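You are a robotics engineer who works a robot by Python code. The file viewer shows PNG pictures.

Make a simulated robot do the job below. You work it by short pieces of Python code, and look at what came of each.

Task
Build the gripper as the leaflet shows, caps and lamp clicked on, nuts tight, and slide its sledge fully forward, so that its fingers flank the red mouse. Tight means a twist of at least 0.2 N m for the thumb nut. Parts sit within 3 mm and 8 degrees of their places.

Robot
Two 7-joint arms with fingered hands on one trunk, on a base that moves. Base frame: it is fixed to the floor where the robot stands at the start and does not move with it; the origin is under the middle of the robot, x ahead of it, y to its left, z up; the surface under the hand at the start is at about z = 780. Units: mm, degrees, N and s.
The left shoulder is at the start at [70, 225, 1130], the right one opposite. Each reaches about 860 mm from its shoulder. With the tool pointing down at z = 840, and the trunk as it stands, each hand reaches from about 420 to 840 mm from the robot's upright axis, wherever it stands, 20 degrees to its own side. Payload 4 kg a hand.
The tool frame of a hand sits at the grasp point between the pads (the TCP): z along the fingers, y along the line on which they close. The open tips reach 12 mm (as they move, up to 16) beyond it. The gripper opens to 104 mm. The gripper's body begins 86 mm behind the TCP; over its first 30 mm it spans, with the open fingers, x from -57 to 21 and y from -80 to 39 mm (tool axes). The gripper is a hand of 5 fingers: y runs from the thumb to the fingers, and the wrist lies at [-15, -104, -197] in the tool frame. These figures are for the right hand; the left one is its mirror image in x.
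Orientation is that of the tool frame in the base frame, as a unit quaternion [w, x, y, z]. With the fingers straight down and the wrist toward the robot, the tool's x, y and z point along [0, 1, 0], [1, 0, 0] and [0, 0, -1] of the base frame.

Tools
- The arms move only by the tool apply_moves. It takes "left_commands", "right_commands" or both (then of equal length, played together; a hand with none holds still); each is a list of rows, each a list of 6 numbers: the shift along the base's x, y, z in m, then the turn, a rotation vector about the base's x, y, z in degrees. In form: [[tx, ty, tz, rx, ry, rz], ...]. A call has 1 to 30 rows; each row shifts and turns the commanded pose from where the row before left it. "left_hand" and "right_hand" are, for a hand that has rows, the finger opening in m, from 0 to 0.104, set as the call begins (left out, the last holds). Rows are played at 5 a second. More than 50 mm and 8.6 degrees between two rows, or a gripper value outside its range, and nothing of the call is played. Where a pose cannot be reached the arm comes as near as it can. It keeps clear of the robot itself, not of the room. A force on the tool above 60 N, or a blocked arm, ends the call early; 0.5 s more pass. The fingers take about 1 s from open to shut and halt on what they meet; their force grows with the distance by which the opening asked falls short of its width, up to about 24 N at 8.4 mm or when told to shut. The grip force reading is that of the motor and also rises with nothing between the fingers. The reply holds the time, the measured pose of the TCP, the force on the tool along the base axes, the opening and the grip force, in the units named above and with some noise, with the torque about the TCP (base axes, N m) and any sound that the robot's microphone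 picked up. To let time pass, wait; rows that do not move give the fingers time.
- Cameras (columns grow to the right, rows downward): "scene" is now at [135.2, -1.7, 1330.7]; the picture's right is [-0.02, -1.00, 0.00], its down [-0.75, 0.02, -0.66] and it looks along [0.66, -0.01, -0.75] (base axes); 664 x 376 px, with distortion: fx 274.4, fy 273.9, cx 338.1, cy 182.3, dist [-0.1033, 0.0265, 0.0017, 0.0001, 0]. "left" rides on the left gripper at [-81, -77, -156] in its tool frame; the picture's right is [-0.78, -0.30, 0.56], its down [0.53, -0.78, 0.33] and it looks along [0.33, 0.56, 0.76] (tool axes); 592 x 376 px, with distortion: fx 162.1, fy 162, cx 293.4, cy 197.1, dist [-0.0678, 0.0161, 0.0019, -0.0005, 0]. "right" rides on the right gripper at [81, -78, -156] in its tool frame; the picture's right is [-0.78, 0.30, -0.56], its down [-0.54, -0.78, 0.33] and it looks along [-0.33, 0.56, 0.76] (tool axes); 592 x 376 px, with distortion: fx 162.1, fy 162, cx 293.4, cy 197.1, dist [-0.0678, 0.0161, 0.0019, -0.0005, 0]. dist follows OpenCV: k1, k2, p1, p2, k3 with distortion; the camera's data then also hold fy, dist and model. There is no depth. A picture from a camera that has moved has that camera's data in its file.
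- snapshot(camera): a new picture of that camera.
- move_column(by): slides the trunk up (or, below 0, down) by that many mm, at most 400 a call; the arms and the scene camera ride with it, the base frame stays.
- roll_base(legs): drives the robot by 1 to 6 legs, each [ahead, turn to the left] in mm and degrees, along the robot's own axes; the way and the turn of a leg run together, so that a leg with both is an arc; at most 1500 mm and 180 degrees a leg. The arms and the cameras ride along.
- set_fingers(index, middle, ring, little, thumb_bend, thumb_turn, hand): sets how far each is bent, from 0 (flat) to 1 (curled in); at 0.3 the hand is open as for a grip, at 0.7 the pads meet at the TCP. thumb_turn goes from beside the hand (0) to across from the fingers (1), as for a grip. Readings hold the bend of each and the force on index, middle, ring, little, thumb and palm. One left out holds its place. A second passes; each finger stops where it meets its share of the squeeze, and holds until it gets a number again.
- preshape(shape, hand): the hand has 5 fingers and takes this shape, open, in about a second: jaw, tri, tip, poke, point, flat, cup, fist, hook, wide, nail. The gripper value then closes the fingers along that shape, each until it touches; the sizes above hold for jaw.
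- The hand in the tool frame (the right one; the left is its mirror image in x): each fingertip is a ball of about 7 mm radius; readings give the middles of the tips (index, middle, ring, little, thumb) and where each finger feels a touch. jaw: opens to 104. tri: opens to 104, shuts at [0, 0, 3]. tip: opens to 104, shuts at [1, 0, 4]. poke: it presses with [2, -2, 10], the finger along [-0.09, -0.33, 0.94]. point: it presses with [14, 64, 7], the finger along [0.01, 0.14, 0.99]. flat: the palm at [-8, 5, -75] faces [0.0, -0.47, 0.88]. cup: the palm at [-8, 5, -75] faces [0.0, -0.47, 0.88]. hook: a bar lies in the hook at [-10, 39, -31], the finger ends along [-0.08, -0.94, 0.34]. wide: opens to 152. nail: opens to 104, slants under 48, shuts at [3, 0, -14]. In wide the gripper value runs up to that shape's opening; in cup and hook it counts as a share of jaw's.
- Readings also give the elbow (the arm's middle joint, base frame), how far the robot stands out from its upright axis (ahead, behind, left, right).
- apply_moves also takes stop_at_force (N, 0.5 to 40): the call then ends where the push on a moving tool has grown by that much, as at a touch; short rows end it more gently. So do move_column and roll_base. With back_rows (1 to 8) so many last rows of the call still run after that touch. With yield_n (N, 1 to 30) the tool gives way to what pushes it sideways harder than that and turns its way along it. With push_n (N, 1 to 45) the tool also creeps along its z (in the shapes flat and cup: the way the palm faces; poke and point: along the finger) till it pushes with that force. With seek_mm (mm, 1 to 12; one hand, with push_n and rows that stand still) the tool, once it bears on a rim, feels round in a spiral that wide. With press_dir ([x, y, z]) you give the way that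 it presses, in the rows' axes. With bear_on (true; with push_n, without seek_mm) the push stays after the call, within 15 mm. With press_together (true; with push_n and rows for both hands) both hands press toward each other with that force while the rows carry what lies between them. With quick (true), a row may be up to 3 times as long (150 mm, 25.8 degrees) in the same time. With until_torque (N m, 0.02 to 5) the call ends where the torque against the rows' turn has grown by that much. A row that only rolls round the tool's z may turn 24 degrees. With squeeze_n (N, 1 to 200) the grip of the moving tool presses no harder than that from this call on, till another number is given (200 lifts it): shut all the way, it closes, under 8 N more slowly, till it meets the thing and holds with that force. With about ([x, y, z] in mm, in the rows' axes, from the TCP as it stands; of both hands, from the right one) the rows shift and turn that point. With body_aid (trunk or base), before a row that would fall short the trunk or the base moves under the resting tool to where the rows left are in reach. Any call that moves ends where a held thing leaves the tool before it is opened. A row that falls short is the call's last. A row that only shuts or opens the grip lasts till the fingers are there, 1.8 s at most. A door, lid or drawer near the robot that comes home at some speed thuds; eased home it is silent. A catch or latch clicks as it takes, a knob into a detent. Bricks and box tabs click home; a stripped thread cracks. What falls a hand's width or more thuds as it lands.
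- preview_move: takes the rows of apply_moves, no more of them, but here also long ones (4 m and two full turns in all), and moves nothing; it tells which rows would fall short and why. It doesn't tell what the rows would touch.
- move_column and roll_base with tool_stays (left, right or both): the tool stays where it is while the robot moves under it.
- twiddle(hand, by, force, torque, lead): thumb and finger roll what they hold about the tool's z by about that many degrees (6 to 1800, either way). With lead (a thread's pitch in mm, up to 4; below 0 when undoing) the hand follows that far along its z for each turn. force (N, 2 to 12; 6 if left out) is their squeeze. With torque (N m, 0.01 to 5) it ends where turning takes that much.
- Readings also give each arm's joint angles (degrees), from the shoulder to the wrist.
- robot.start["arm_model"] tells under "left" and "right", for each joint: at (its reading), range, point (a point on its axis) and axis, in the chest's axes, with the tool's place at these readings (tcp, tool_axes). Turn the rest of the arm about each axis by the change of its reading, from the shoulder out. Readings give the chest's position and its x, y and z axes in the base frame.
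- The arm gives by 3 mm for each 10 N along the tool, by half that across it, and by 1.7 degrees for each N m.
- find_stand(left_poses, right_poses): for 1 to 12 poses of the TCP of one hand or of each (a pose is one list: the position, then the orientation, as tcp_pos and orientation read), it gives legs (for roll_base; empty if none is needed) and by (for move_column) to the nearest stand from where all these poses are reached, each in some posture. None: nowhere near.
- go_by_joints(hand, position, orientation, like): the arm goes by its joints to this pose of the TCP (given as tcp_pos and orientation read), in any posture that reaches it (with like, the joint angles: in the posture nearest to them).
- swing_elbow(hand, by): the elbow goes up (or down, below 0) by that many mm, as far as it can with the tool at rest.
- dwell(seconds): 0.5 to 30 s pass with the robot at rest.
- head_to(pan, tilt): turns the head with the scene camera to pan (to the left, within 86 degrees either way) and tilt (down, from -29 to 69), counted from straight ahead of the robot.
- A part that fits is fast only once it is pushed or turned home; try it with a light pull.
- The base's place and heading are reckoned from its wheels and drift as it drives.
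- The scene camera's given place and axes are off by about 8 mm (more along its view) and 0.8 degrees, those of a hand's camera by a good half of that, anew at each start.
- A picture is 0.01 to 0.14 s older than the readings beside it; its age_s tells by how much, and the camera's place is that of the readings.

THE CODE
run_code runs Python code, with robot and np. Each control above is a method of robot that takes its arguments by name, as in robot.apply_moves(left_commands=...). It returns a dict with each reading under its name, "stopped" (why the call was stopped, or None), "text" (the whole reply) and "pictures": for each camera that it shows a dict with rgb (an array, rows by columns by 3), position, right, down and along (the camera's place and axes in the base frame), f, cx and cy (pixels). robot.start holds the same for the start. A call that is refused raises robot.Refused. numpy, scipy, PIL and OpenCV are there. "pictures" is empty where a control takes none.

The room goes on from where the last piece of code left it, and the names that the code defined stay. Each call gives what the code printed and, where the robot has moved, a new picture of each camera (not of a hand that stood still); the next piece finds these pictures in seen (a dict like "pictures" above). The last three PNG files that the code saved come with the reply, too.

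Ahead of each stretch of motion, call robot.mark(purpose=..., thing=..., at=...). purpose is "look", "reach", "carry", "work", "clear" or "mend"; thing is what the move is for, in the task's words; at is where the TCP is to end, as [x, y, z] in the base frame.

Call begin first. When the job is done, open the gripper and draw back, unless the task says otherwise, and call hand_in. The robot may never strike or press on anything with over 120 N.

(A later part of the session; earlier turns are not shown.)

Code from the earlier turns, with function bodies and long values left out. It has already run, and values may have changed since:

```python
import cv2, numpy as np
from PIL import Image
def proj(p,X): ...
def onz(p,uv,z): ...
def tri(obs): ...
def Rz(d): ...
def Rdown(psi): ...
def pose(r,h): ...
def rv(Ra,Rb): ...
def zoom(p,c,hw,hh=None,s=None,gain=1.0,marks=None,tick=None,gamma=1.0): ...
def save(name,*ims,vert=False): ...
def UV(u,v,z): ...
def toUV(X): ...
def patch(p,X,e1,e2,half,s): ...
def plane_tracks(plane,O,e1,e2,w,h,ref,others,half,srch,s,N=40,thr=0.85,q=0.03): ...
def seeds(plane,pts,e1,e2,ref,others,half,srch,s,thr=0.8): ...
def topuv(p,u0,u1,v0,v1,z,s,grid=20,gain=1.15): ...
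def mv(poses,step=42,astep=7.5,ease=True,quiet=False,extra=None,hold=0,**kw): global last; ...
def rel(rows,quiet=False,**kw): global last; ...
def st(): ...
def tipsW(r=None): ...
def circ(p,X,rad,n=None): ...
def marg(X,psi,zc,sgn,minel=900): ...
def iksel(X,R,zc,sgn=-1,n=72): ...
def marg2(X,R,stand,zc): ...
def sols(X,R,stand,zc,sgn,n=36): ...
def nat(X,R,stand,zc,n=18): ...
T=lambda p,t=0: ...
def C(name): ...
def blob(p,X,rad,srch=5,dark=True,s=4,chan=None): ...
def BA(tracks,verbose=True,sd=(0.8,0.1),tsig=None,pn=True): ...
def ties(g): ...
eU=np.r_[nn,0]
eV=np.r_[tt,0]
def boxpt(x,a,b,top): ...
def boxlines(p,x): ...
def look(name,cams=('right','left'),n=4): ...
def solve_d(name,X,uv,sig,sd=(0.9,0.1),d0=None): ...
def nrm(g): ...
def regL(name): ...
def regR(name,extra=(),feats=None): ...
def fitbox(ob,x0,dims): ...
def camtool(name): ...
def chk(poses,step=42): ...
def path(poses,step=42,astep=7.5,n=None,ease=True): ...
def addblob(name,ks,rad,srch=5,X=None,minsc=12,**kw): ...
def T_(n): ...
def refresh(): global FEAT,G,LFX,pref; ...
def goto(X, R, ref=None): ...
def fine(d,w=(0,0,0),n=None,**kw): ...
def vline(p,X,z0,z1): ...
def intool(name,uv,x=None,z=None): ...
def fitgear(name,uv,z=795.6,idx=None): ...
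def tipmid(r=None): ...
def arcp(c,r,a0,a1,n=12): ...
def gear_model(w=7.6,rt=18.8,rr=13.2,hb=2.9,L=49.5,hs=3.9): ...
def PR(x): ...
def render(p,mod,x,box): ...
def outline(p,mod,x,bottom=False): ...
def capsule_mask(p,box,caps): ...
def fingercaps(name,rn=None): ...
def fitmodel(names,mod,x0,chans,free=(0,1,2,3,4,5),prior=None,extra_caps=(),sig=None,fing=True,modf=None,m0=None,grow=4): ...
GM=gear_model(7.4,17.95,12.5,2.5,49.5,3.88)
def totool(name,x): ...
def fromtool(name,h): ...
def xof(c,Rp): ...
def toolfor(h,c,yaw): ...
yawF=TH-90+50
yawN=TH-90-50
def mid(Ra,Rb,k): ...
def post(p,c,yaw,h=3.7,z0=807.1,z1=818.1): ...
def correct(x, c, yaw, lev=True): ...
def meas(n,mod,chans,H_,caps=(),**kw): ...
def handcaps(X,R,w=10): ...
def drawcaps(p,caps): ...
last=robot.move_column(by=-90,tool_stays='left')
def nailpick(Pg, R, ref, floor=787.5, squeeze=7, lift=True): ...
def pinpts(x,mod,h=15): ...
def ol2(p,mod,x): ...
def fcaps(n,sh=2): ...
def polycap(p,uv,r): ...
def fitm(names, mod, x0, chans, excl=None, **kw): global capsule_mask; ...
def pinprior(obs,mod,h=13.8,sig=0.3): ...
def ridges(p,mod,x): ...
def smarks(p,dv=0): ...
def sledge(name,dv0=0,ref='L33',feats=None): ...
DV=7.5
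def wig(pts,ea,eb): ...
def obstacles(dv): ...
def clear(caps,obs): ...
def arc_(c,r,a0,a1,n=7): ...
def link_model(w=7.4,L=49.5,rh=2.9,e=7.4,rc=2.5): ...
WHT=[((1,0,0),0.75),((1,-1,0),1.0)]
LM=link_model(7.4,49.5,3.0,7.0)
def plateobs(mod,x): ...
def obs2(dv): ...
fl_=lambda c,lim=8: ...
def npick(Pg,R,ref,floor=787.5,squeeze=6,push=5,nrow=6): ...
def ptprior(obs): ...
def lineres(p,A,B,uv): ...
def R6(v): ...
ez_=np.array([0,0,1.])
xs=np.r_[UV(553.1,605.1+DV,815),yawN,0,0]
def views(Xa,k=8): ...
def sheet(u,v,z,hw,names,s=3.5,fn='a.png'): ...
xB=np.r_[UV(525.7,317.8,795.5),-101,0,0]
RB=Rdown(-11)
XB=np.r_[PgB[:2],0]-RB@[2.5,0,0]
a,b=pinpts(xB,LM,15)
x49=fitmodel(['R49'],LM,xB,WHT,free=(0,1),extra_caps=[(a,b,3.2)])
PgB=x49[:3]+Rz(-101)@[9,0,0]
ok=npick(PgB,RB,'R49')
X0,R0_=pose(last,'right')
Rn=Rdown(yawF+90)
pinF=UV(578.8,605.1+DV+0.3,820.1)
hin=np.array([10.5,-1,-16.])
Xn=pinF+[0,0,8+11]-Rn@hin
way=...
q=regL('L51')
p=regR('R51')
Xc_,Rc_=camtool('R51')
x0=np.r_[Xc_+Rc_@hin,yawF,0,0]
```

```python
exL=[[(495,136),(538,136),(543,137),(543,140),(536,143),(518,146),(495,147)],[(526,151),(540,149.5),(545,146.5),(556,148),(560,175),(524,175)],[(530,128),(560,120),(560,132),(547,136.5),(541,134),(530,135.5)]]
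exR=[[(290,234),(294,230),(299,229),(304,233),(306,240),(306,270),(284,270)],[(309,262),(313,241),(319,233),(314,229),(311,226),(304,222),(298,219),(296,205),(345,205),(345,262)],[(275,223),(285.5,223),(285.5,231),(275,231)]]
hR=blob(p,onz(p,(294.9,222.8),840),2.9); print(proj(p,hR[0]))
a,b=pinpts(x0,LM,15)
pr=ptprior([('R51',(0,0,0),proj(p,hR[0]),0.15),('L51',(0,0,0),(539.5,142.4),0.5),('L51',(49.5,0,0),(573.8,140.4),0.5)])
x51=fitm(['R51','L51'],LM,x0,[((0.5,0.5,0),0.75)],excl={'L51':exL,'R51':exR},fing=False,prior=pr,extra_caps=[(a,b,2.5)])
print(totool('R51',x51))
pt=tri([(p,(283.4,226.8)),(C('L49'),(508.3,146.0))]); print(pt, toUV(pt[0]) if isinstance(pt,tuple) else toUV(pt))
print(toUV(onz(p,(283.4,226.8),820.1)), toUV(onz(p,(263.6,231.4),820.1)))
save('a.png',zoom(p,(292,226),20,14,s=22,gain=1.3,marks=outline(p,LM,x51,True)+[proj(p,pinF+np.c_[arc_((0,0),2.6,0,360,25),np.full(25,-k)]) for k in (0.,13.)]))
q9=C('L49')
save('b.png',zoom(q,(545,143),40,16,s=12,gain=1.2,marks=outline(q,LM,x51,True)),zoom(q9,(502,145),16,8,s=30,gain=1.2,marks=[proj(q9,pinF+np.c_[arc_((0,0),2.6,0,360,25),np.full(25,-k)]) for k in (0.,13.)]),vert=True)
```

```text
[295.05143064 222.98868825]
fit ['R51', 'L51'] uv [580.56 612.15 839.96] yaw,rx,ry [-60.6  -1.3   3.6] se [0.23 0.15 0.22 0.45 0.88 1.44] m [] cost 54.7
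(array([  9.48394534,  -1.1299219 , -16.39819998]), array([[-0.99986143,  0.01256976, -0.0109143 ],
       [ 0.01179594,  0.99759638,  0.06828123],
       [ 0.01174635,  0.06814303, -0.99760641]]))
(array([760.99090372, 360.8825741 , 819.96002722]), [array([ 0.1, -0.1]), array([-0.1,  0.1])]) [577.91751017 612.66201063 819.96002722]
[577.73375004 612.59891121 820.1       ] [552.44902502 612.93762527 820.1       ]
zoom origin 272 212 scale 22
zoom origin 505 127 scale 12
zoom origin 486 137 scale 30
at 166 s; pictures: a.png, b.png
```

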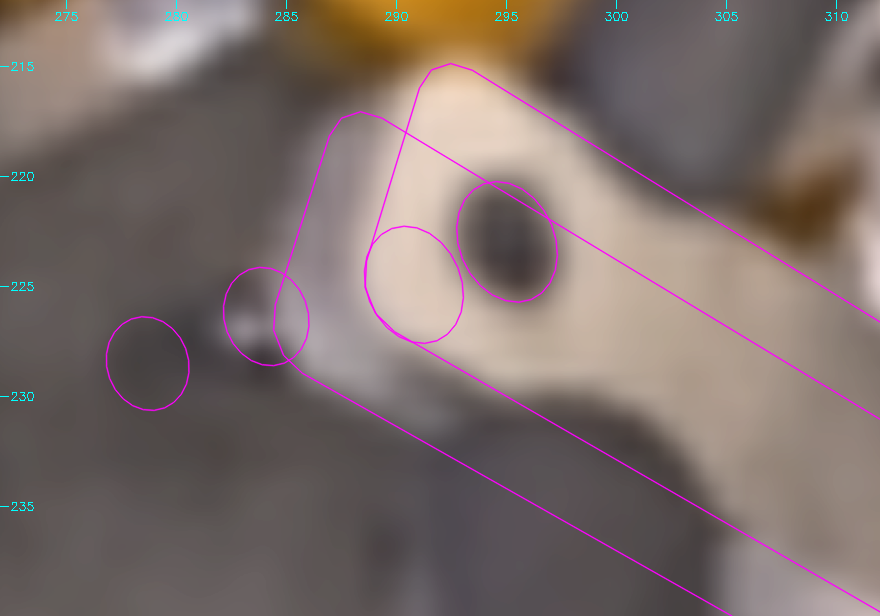

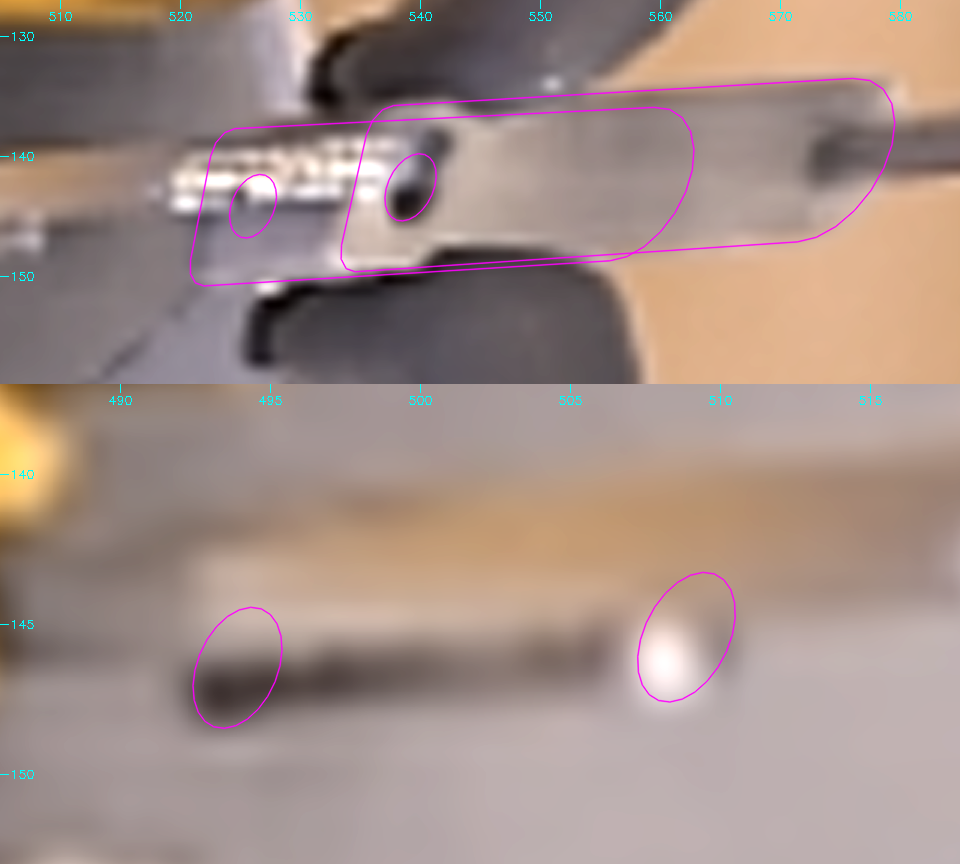

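```python
pinF=UV(578.6,612.8,820.1)
H=totool('R51',x51)
def approach(x,tgt,Rt_,dz_keep,th=8,ks=(0.35,0.35,0.2,0.1),gain=1.0,hole=(0,0)):
    X0,R0_=pose(last,'right'); hbm=x[:3]+PR(x)@[hole[0],hole[1],-th]; ab=[float(v) for v in hbm-X0]
    w=rv(PR(x),Rt_); d=tgt+[0,0,dz_keep]-hbm; d[:2]*=gain; print('d',np.round(d,2),'w',np.round(w,1))
    return rel([[float(v) for v in np.r_[d*k,w*k]] for k in ks],about=ab)
approach(x51,pinF,Rz(yawF),3.5,gain=0.85)
p,q=look('52'); q=regL('L52'); p=regR('R52')
x52=fromtool('R52',H); print(toUV(x52[:3]+PR(x52)@[0,0,-8]),x52[3:])
save('a.png',zoom(p,(292,226),24,16,s=18,gain=1.3,marks=outline(p,LM,x52,True)+[proj(p,pinF+np.c_[arc_((0,0),2.6,0,360,25),np.full(25,-k)]) for k in (0.,13.)]))
save('b.png',zoom(q,(535,143),44,16,s=12,gain=1.2,marks=outline(q,LM,x52,True)+[proj(q,pinF+np.c_[arc_((0,0),2.6,0,360,25),np.full(25,-k)]) for k in (0.,13.)]))
```

```text
d [-0.92  1.27 -8.38] w [ 1.3 -3.6 -0.7]
t 166.7 stop: None | X [766.4 352.3 816.2] uv [586.1 606.6] psi 28.0 z [0.064 0.025] F [0.1, 0.9, 0.2] T [-0.01, 0.0, 0.0] w 10.6 g 6.0
   tips [4.1, 12.6, -14.6] [3.3, -14.9, -14.3] ff [4.7, 0.0, 0.0, 0.1, 4.9, 0.0] q [66.9, 22.9, -78.0, 96.2, 42.0, -63.3, 43.3] el [523.0, 10.7, 989.0]
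   >> right_touch: [[2.9, 7.0, -13.1], -, -, -, [2.6, -8.3, -14.6]]
reg L52 n 44 inl 39 med 0.12 d [-0.81 -0.32  0.35 -0.04  0.01  0.08]
reg R52 n 6 inl 6 med 0.04 d [ 1.29  0.3   0.03  0.   -0.04  0.01]
   err [0.01 0.08 0.02 0.03 0.05 0.19]
[577.63883465 611.66342325 823.87599521] [-61.28808612   0.15812168   0.03364188]
zoom origin 268 210 scale 18
zoom origin 491 127 scale 12
at 167 s; pictures: scene, right, a.png, b.png
```

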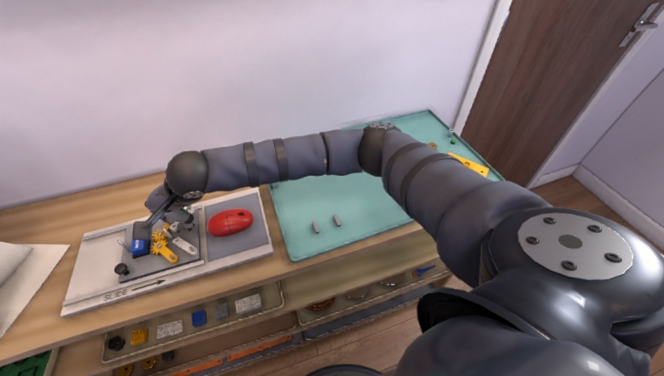

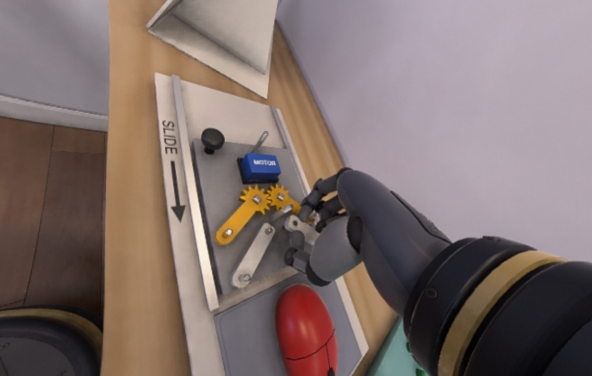

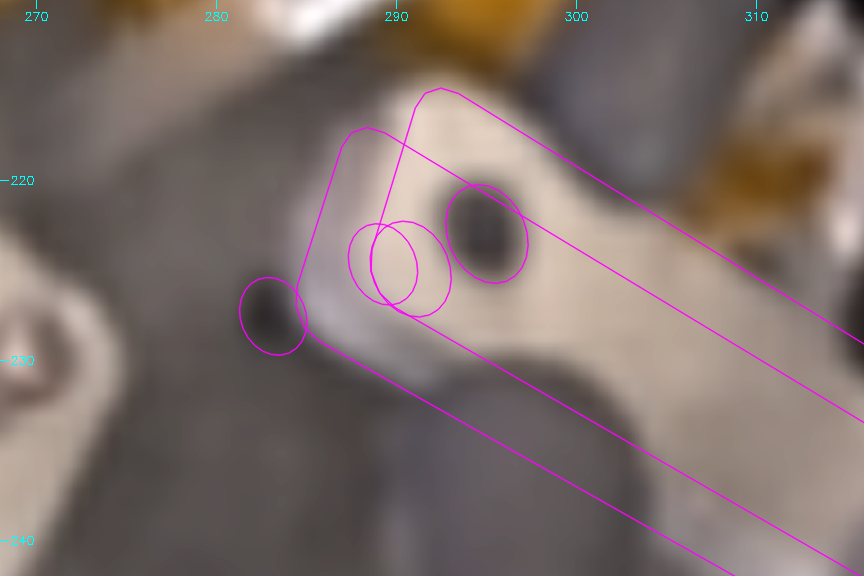

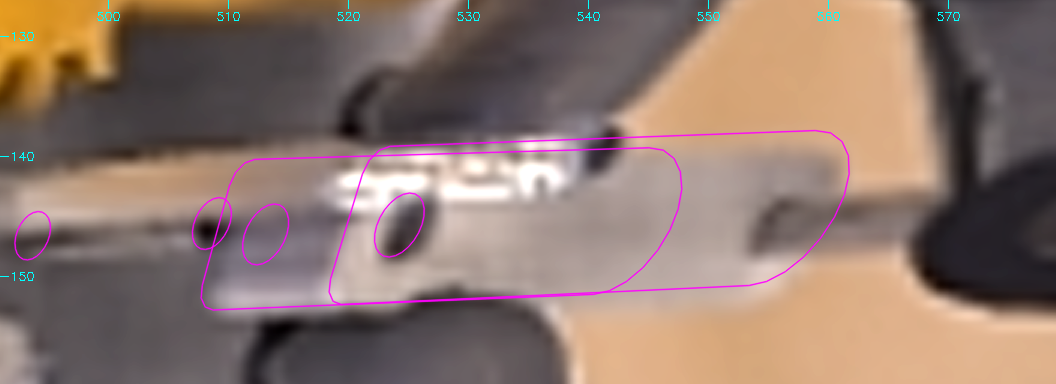

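```python
hR=blob(p,onz(p,(294.8,222.7),832),2.9); uvR=proj(p,hR[0]); print(uvR)
pt=tri([(p,uvR),(q,(524.8,146.0))]); print(toUV(pt[0]),pt[1])
exL=[[(490,136),(544,136),(544,141),(538,143.5),(518,145),(490,147)],[(510,153.5),(526,152.5),(529,150.5),(536,152.5),(540,175),(510,175)],[(518,128),(552,120),(545,136),(518,138.5)]]
a,b=pinpts(x52,LM,15)
pr=ptprior([('R52',(0,0,0),uvR,0.15),('L52',(0,0,0),(524.8,146.0),0.3),('L52',(49.5,0,0),(555.8,145.8),0.5)])
x52=fitm(['R52','L52'],LM,x52,[((0.5,0.5,0),0.75)],excl={'L52':exL,'R52':exR},fing=False,prior=pr,extra_caps=[(a,b,2.5)])
hbm=x52[:3]+PR(x52)@[0,0,-8]; print('hole bottom - pin',np.round([(hbm-pinF)@eU,(hbm-pinF)@eV,(hbm-pinF)[2]],2))
```

```text
[294.7822622  222.77084559]
[576.79567248 611.82582661 832.6414475 ] [array([ 0., -0.]), array([-0.,  0.])]
fit ['R52', 'L52'] uv [576.59 611.84 832.82] yaw,rx,ry [-62.8   0.6  -0. ] se [0.23 0.14 0.2  0.53 0.7  1.31] m [] cost 44.5
hole bottom - pin [-2.03 -0.89  4.73]
at 167 s; pictures: none, as the robot has not moved
```

```python
H=totool('R52',x52)
approach(x52,pinF,Rz(yawF),1.5,gain=0.95)
p,q=look('53'); q=regL('L53'); p=regR('R53')
x53=fromtool('R53',H); print(toUV(x53[:3]+PR(x53)@[0,0,-8]),x53[3:])
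hR=blob(p,x53[:3],2.9,srch=2); print(proj(p,hR[0]),toUV(hR[0]))
def pinring(p,P_,h=13.,r=2.6): return [proj(p,P_+np.c_[arc_((0,0),r,0,360,25),np.full(25,-k)]) for k in (0.,h)]
save('a.png',zoom(p,(292,226),24,16,s=18,gain=1.3,marks=outline(p,LM,x53,True)+pinring(p,pinF)))
save('b.png',zoom(q,(530,143),44,16,s=12,gain=1.2,marks=outline(q,LM,x53,True)+pinring(q,pinF)))
```

```text
d [ 2.11  0.08 -3.23] w [-0.6  0.   1.5]
t 167.6 stop: None | X [768.7 351.7 813.3] uv [588.4 606.9] psi 29.4 z [0.061 0.013] F [1.0, 0.6, -0.4] T [-0.01, -0.02, 0.0] w 10.6 g 5.8
   tips [4.1, 12.6, -14.6] [3.3, -14.9, -14.3] ff [4.8, 0.1, 0.1, 0.0, 4.7, 0.1] q [67.1, 22.5, -78.4, 95.2, 42.8, -62.5, 41.2] el [525.3, 12.9, 988.7]
   >> right_touch: [[2.6, 6.4, -13.5], -, -, -, [2.6, -8.6, -14.4]]
reg L53 n 43 inl 39 med 0.10 d [-0.82 -0.35  0.36 -0.05  0.01  0.08]
reg R53 n 6 inl 6 med 0.13 d [ 0.15  0.07 -0.41 -0.01  0.    0.06]
   err [0.12 0.15 0.04 0.08 0.16 0.26]
[577.9206852  612.76119859 821.29268678] [-61.47471389  -0.0931343    0.06122146]
[294.83226071 222.89492256] [577.96078472 612.59003222 829.29267164]
zoom origin 268 210 scale 18
zoom origin 486 127 scale 12
at 168 s; pictures: scene, right, a.png, b.png
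```

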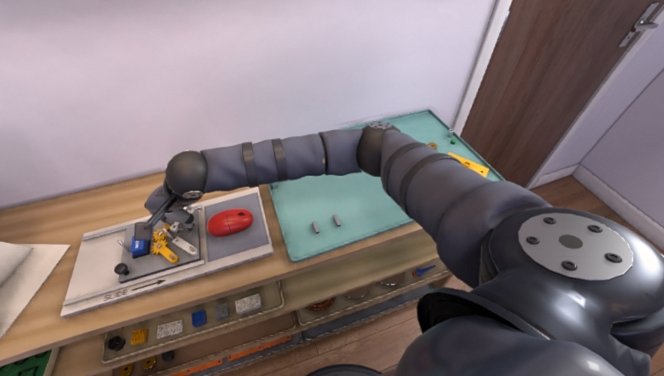

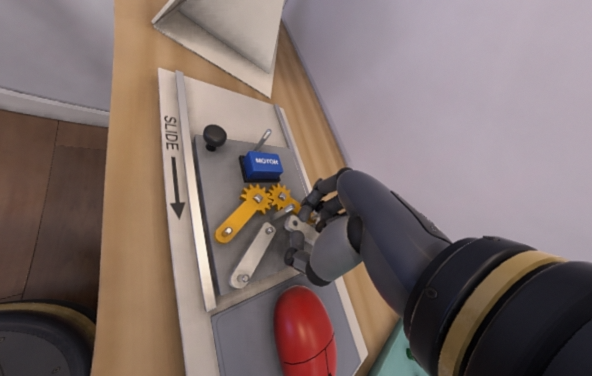

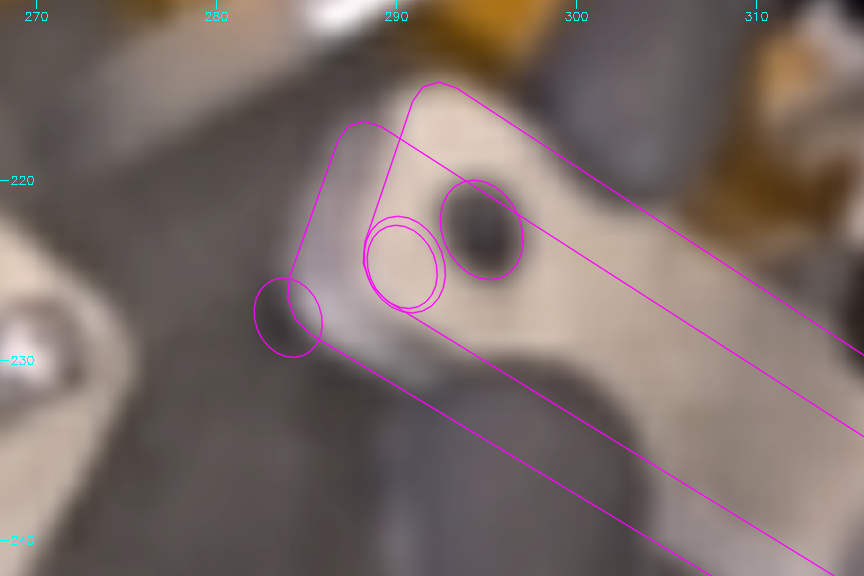

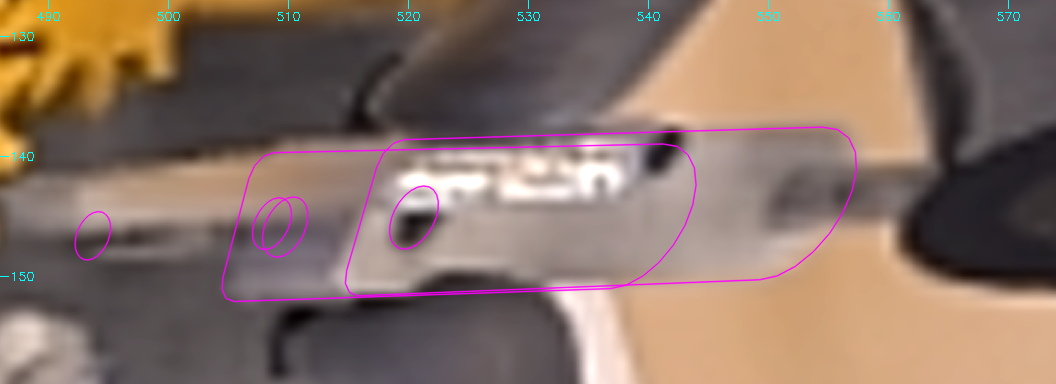

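```python
rel([R6(0.5*eU+0.1*eV-1.0*ez_),R6(0.2*eU-1.5*ez_)]+[R6(-2*ez_)]*6,stop_at_force=2.5)
p,q=look('54'); q=regL('L54'); p=regR('R54'); print(sledge('L54',DV))
x54=fromtool('R54',H); print(toUV(x54[:3]+PR(x54)@[0,0,-8]),x54[3:])
save('a.png',zoom(p,(292,226),28,20,s=16,gain=1.3,marks=outline(p,LM,x54)+pinring(p,pinF)))
save('b.png',zoom(q,(520,143),44,20,s=12,gain=1.2,marks=ol2(q,LM,x54)+pinring(q,pinF)))
```

```text
t 169.8 stop: stopped in row 8 (right hand): the force on the tool changed by as much as was asked; the commanded pose now lies on the row's line, as far along as the tool got | X [770.  351.9 803.5] uv [589.6 607.6] psi 29.3 z [0.064 0.014] F [0.2, 0.5, 1.2] T [0.0, -0.02, 0.03] w 10.8 g 6.2
   tips [3.6, 10.8, -14.3] [3.3, -14.9, -14.3] ff [7.1, 0.0, 0.1, 0.0, 5.9, 0.0] q [66.0, 22.5, -78.6, 94.4, 41.8, -61.4, 41.0] el [525.0, 13.1, 984.4]
   >> right_touch: [[1.3, 9.4, -12.1], -, -, -, [2.1, -7.9, -14.0]]
   >> stopped in row 8 (right hand): the force on the tool changed by as much as was asked; the commanded pose now lies on the row's line, as far along as the tool got
reg L54 n 43 inl 38 med 0.13 d [-0.74 -0.36  0.35 -0.04  0.01  0.08]
reg R54 n 6 inl 6 med 0.06 d [-0.05 -0.41 -0.71 -0.03  0.01  0.03]
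   err [0.06 0.05 0.05 0.06 0.12 0.15]
   text score 1.00 du -0.03 dv 7.66
   knob score 0.95 du -0.03 dv 7.09
   frame score 0.91 du 0.10 dv 7.68
   gear score 0.84 du -0.47 dv 7.66
   knobfoot score 0.98 du 0.23 dv 7.48
[0.0345098  7.57371934]
[579.15160194 612.69488899 811.32918998] [-61.34091443  -0.13046953  -0.05062294]
zoom origin 264 206 scale 16
zoom origin 476 123 scale 12
at 170 s; pictures: scene, right, a.png, b.png
```

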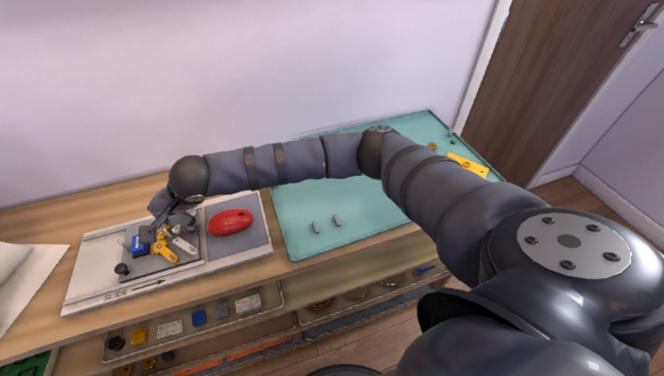

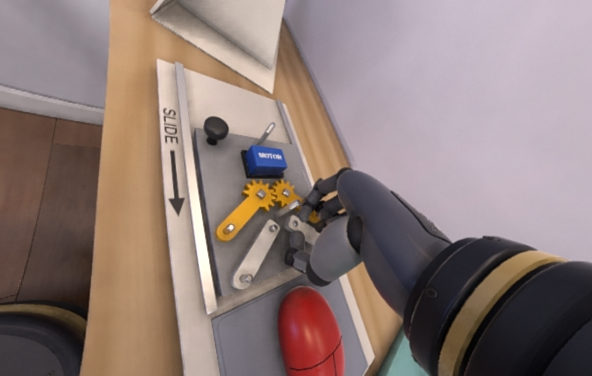

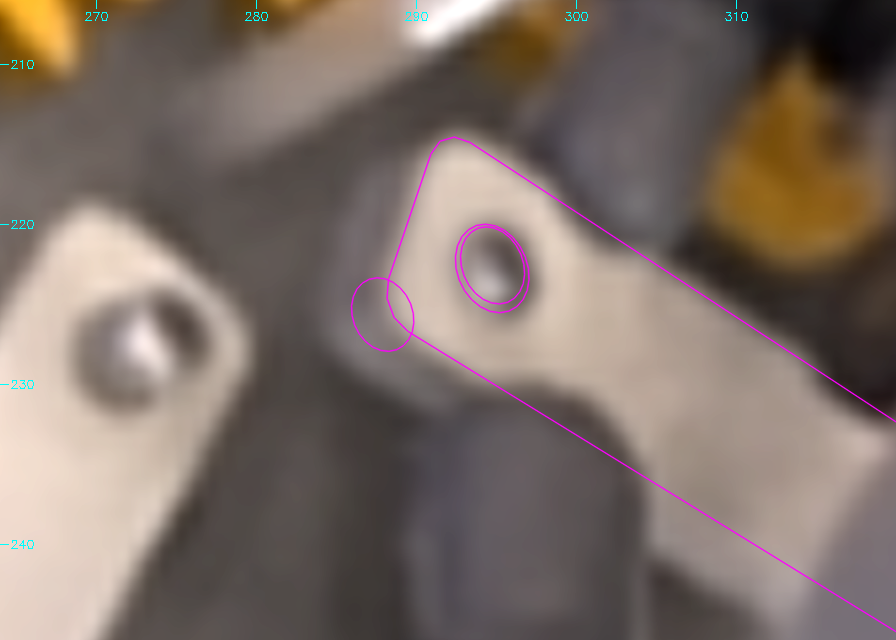

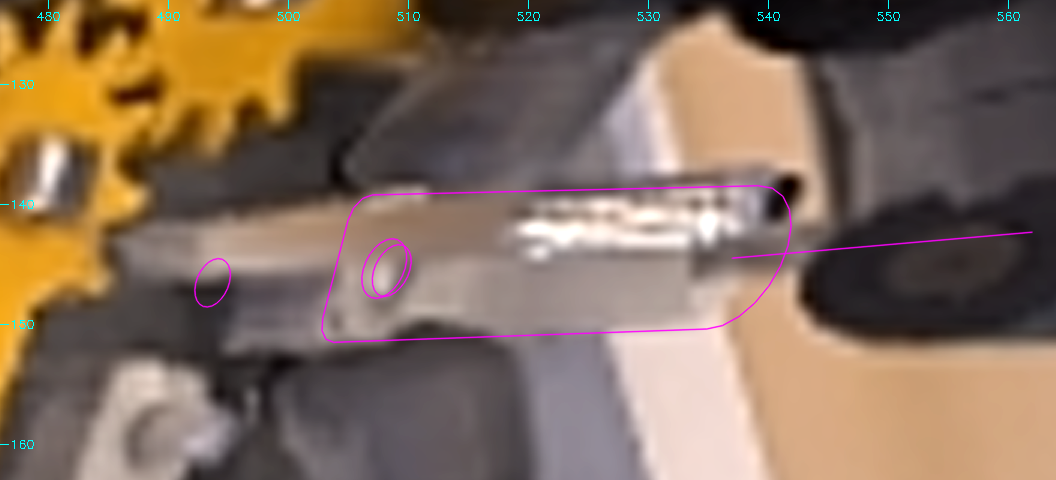

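```python
robot.mark(purpose='clear',thing='white link',at=[float(v) for v in pose(last,'right')[0]+[0,0,12]])
rel([R6([0,0,0.8]),R6([0,0,0.6]),R6([0,0,0.6])],right_hand=0.020)
p,q=look('55'); q=regL('L55'); p=regR('R55'); print(sledge('L55',DV))
xsF=np.r_[pinF[:2],815,yawF,0,0]
save('a.png',zoom(p,(295,230),32,24,s=14,gain=1.3,marks=outline(p,LM,xsF)+pinring(p,pinF)))
save('b.png',zoom(q,(520,143),44,20,s=12,gain=1.2,marks=ol2(q,LM,xsF)+pinring(q,pinF)))
```

```text
t 171.5 stop: None | X [769.6 351.8 805.2] uv [589.2 607.3] psi 29.3 z [0.064 0.014] F [-0.1, 0.0, 0.5] T [-0.05, -0.02, -0.01] w 20.5 g 0.1
   tips [2.6, 16.9, -14.2] [1.5, -17.6, -14.8] ff [0.0, 0.0, 0.0, 0.1, 0.0, 0.0] q [66.2, 22.4, -78.5, 94.4, 42.0, -61.6, 41.0] el [520.4, 12.9, 980.7]
reg L55 n 43 inl 39 med 0.11 d [-0.91 -0.32  0.48 -0.04 -0.01  0.1 ]
reg R55 n 6 inl 6 med 0.08 d [-0.23  0.06 -0.26 -0.01  0.01  0.05]
   err [0.03 0.08 0.08 0.03 0.11 0.15]
   text score 1.00 du 0.09 dv 7.63
   knob score 0.95 du 0.05 dv 7.06
   frame score 0.90 du 0.19 dv 7.72
   gear score 0.85 du -0.32 dv 7.49
   knobfoot score 0.99 du 0.41 dv 7.40
[0.14062597 7.51514705]
zoom origin 263 206 scale 14
zoom origin 476 123 scale 12
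at 171 s; pictures: scene, right, a.png, b.png
```

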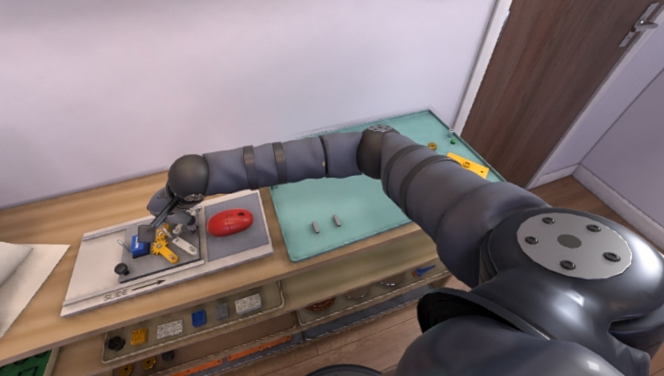

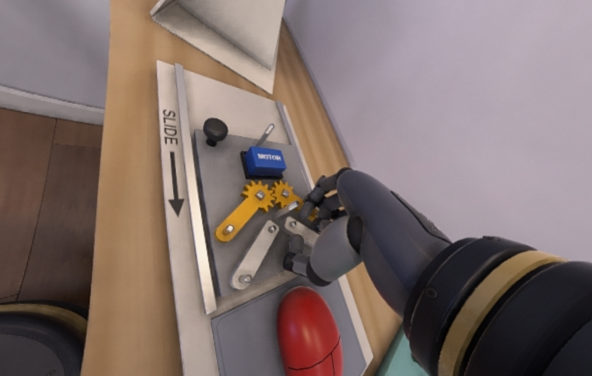

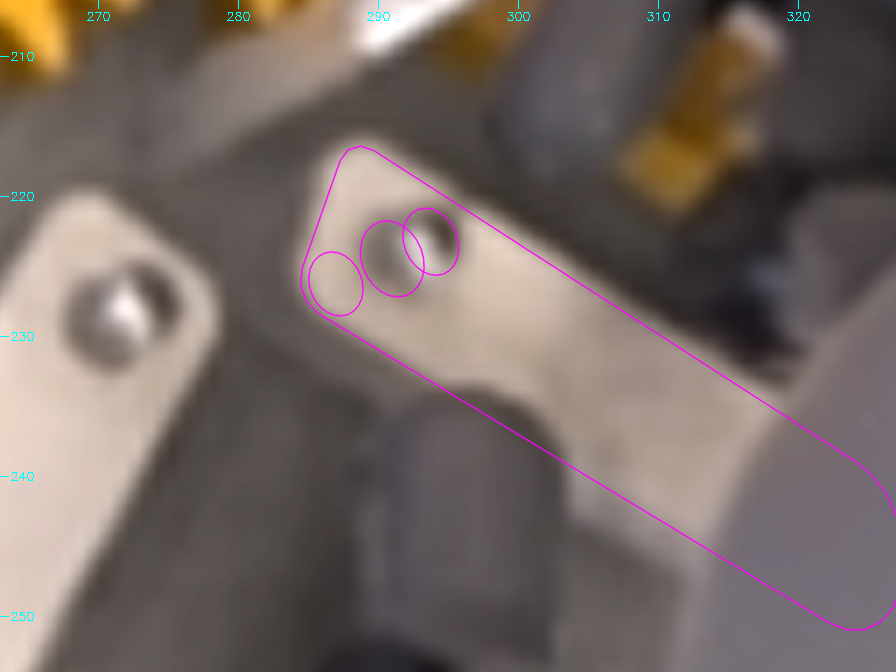

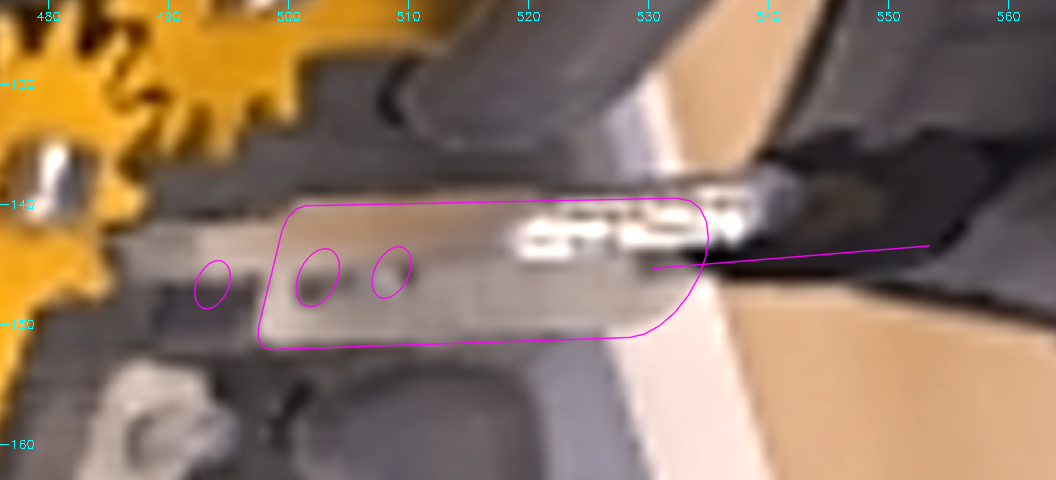

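```python
vs=views(UV(735,80,795.5)); print(vs); sheet(735,80,795.5,70,vs,s=3)
vs=views(UV(470,60,795.5)); print(vs); sheet(480,60,795.5,70,vs,s=3,fn='b.png')
```

```text
['R28', 'R29', 'R42', 'R41', 'R27', 'R7', 'R8', 'R6']
['R7', 'R8', 'R6', 'S0', 'S30', 'S31', 'S29', 'S34']
at 171 s; pictures: a.png, b.png
```

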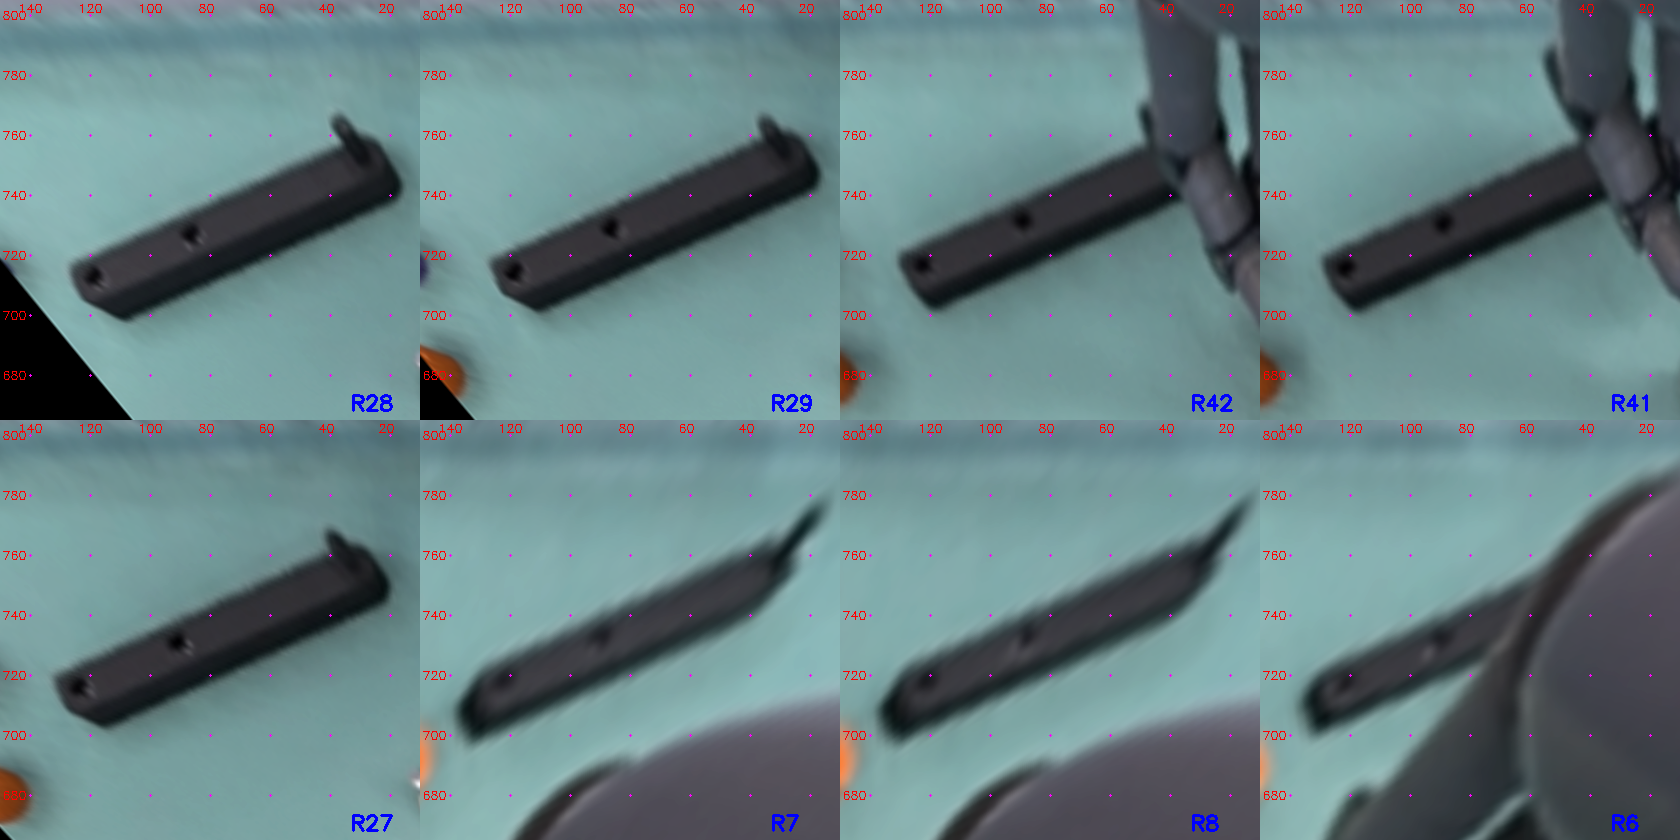

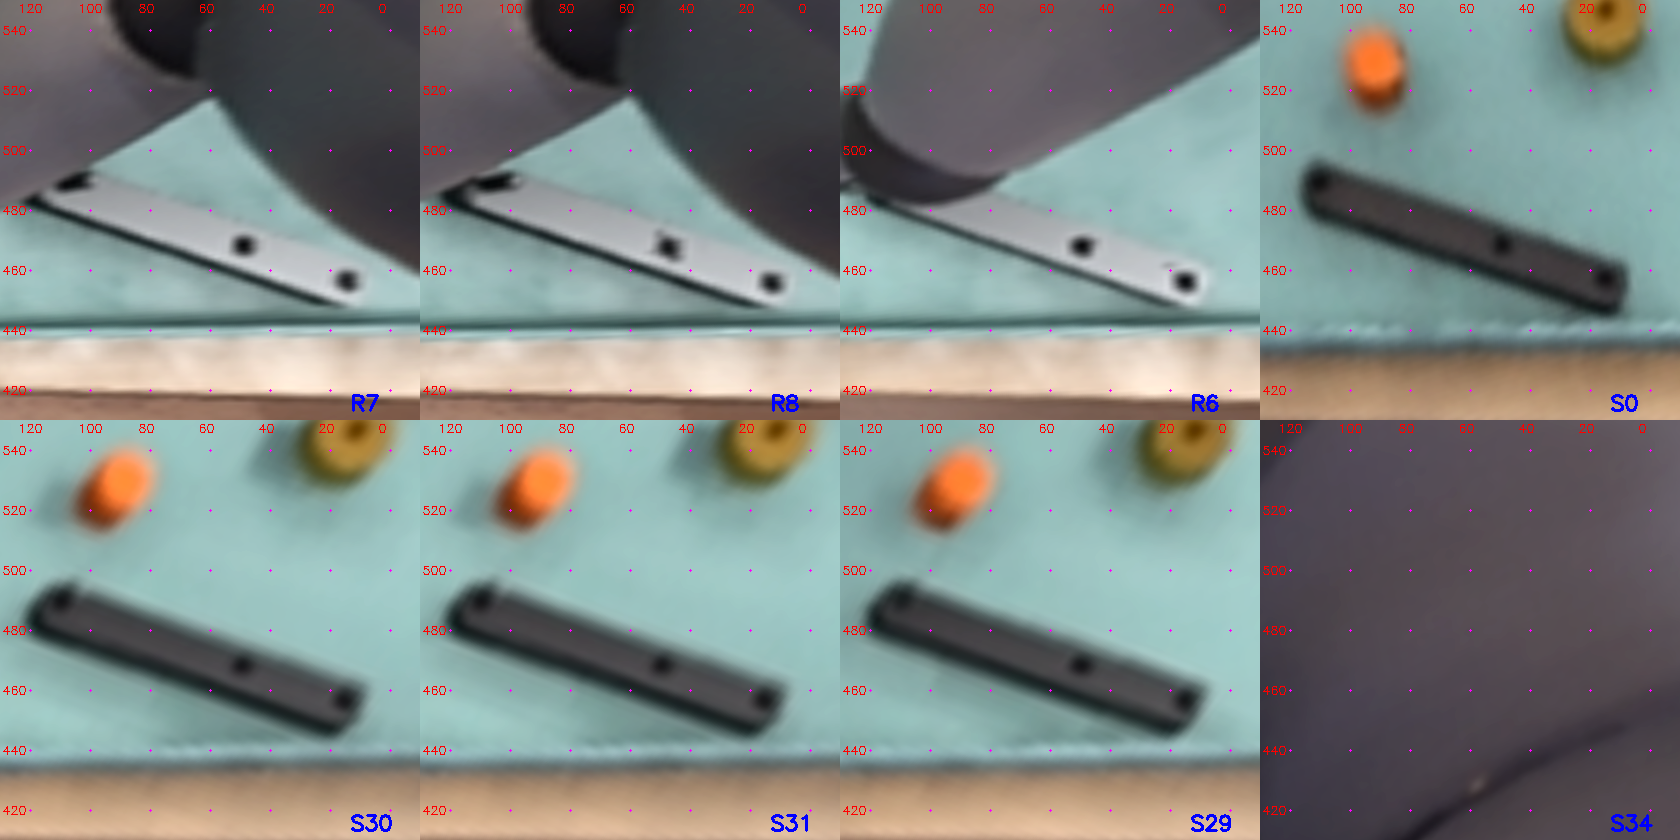

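```python
def fing_model(w=7.4,L=100,d=36,rh=3.0,e=7.0,rc=2.5):
    pol=np.vstack([arc_((-e+rc,w-rc),rc,90,180,4),arc_((-e+rc,-w+rc),rc,180,270,4),arc_((L,0),w,-90,90,12)])
    return dict(pol=[pol],holes=[arc_((0,0),rh,0,345,24),arc_((d,0),rh,0,345,24)],th=8,L=L)
FM=fing_model(); BLK=[((0.3,0.5,0.2),0.75)]
for n,h0 in (('R27',(716,123.5)),('R28',(713,119)),('R29',(714.5,118.5))):
    p_=C(n); x0=np.r_[UV(*h0,795.5),-87.3,0,0]; a,b=pinpts(x0,FM,15)
    xl=fitmodel([n],FM,x0,BLK,free=(0,1,3),fing=False,extra_caps=[(a,b,3.4)],modf=lambda m:fing_model(*m),m0=[7.4,100,36])
p_=C('R29'); save('a.png',zoom(p_,proj(p_,xl[:3]+Rz(xl[3])@[50,0,0]),45,45,s=9,gain=1.8,marks=ol2(p_,FM,xl)))
# rim
ims=[np.array(topuv(C(n),420,470,-20,320,795.5,4)) for n in ('R7','R14','R31','R49','S0')]
Image.fromarray(np.vstack(ims)).save('b.png')
for n in ('R7','R14','R31','R49','S0'): print(n,np.round(toUV(C(n)['position'])))
```

```text
fit ['R27'] uv [715.8  123.54 795.5 ] yaw,rx,ry [-87.   0.   0.] se [0.24 0.31 0.2  0.15 0.44 1.16] m [  7.   100.32  35.58] cost 12.7
fit ['R28'] uv [712.7  118.56 795.5 ] yaw,rx,ry [-87.3   0.    0. ] se [0.13 0.16 0.16 0.14 0.41 0.9 ] m [ 6.79 98.53 35.04] cost 18.4
fit ['R29'] uv [714.56 118.28 795.5 ] yaw,rx,ry [-87.1   0.    0. ] se [0.2  0.23 0.21 0.12 0.29 0.98] m [ 6.87 98.72 34.74] cost 13.9
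zoom origin 199 41 scale 9
R7 [459. 293. 962.]
R14 [644. 145. 930.]
R31 [528. 192. 942.]
R49 [440. 373. 963.]
S0 [ 124.   43. 1327.]
at 171 s; pictures: a.png, b.png
```

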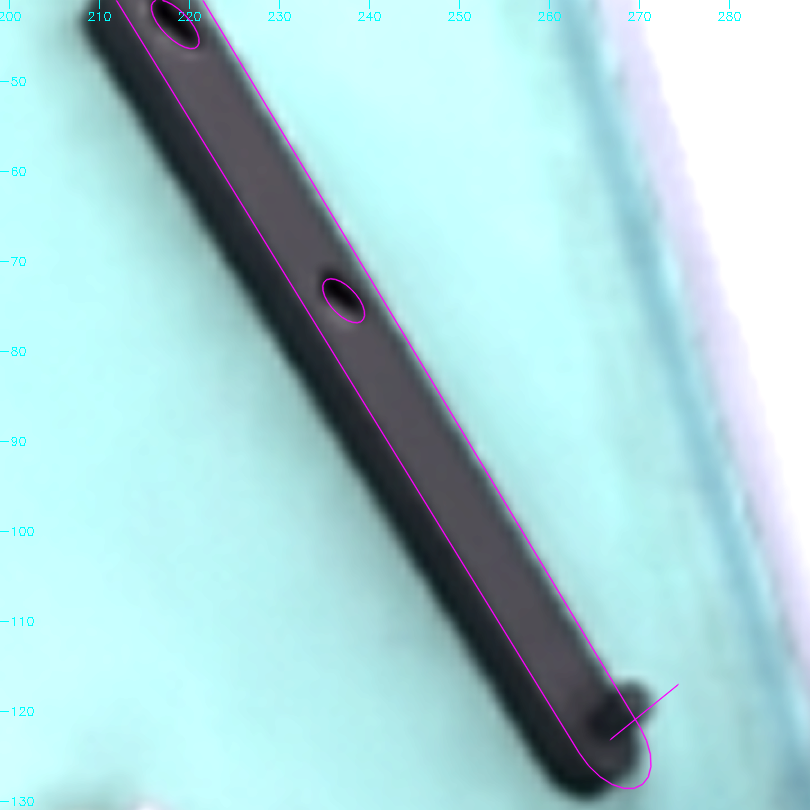

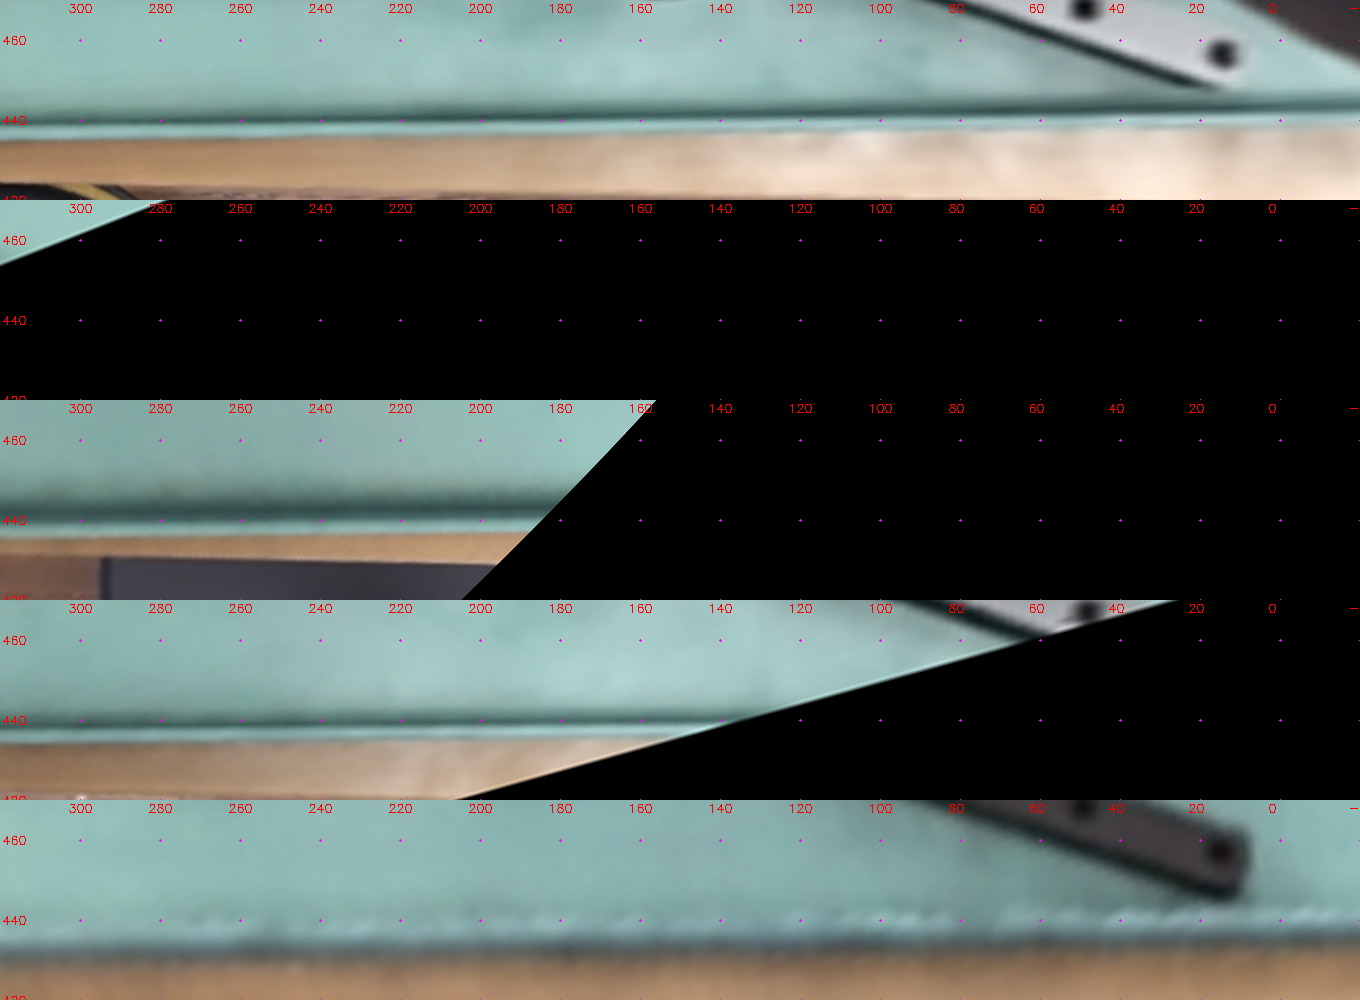

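```python
FM=fing_model(7.2,99,35.8)
xFA=np.r_[UV(716,123,795.5),-87.1,0,0]
X0,R0_=pose(last,'right'); RA=Rdown(2.9)
PgA=xFA[:3]+Rz(-87.1)@[27,0,0]; XA=np.r_[PgA[:2],0]-RA@[2.5,0,0]; XA[2]=806
way=[(X0+[0,0,14],R0_),(X0+[-2,-8,40],R0_),(X0+[-10,-90,56],mid(R0_,RA,0.3)),(XA+[8,110,48],mid(R0_,RA,0.85)),(XA+[1,12,18],RA),(XA,RA)]
print(chk(way))
robot.mark(purpose='reach',thing='black finger',at=[float(v) for v in XA-[0,0,27]])
mv(way,right_hand=0.026)
p,q=look('56'); q=regL('L56'); print(sledge('L56',DV))
a,b=pinpts(xFA,FM,11)
x56=fitmodel(['R56'],FM,xFA,BLK,free=(0,1),extra_caps=[(a,b,3.2)])
save('a.png',zoom(p,proj(p,PgA),45,40,s=10,gain=1.4,marks=ol2(p,FM,x56)))
save('b.png',zoom(q,(505,155),60,55,s=8,gain=1.1,marks=ol2(q,LM,xs)+ol2(q,LM,xsF)))
```

```text
rows 16 max u [648, 648, 652, 664, 676, 686, 696, 705, 715, 725, 734, 745, 756, 768, 778, 781, 782]
every row is in reach
right fingertips at the last pose, as now bent (base frame): [[730.0, -170.0, 819.0], [710.0, -183.0, 853.0], [708.0, -200.0, 862.0], [708.0, -212.0, 868.0], [695.0, -173.0, 820.0]]
None
t 175.1 stop: None | X [ 713.7 -174.4  806. ] uv [728.3  96.8] psi 3.2 z [-0.004  0.001] F [-0.6, 0.0, -0.5] T [-0.05, -0.01, 0.01] w 26.1 g 0.1
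   tips [3.1, 19.5, -13.5] [3.2, -20.7, -14.7] ff [0.1, 0.0, 0.0, 0.0, 0.0, 0.1] q [55.5, 76.0, -65.5, 82.1, 86.0, -43.2, -4.1] el [308.6, -181.7, 1060.2]
reg L56 n 44 inl 38 med 0.13 d [-0.62 -0.43  0.37 -0.04  0.03  0.06]
   text score 1.00 du -0.13 dv 7.66
   knob score 0.98 du 0.09 dv 7.24
   frame score 0.85 du -0.06 dv 8.14
   gear score 0.98 du -0.15 dv 7.53
   knobfoot score 0.99 du 0.07 dv 7.60
[-0.03047619  7.56243237]
fit ['R56'] uv [717.09 121.66 795.5 ] yaw,rx,ry [-87.1   0.    0. ] se [0.16 0.31] m [] cost 10.5
zoom origin 243 190 scale 10
zoom origin 445 100 scale 8
at 175 s; pictures: scene, right, a.png, b.png
```

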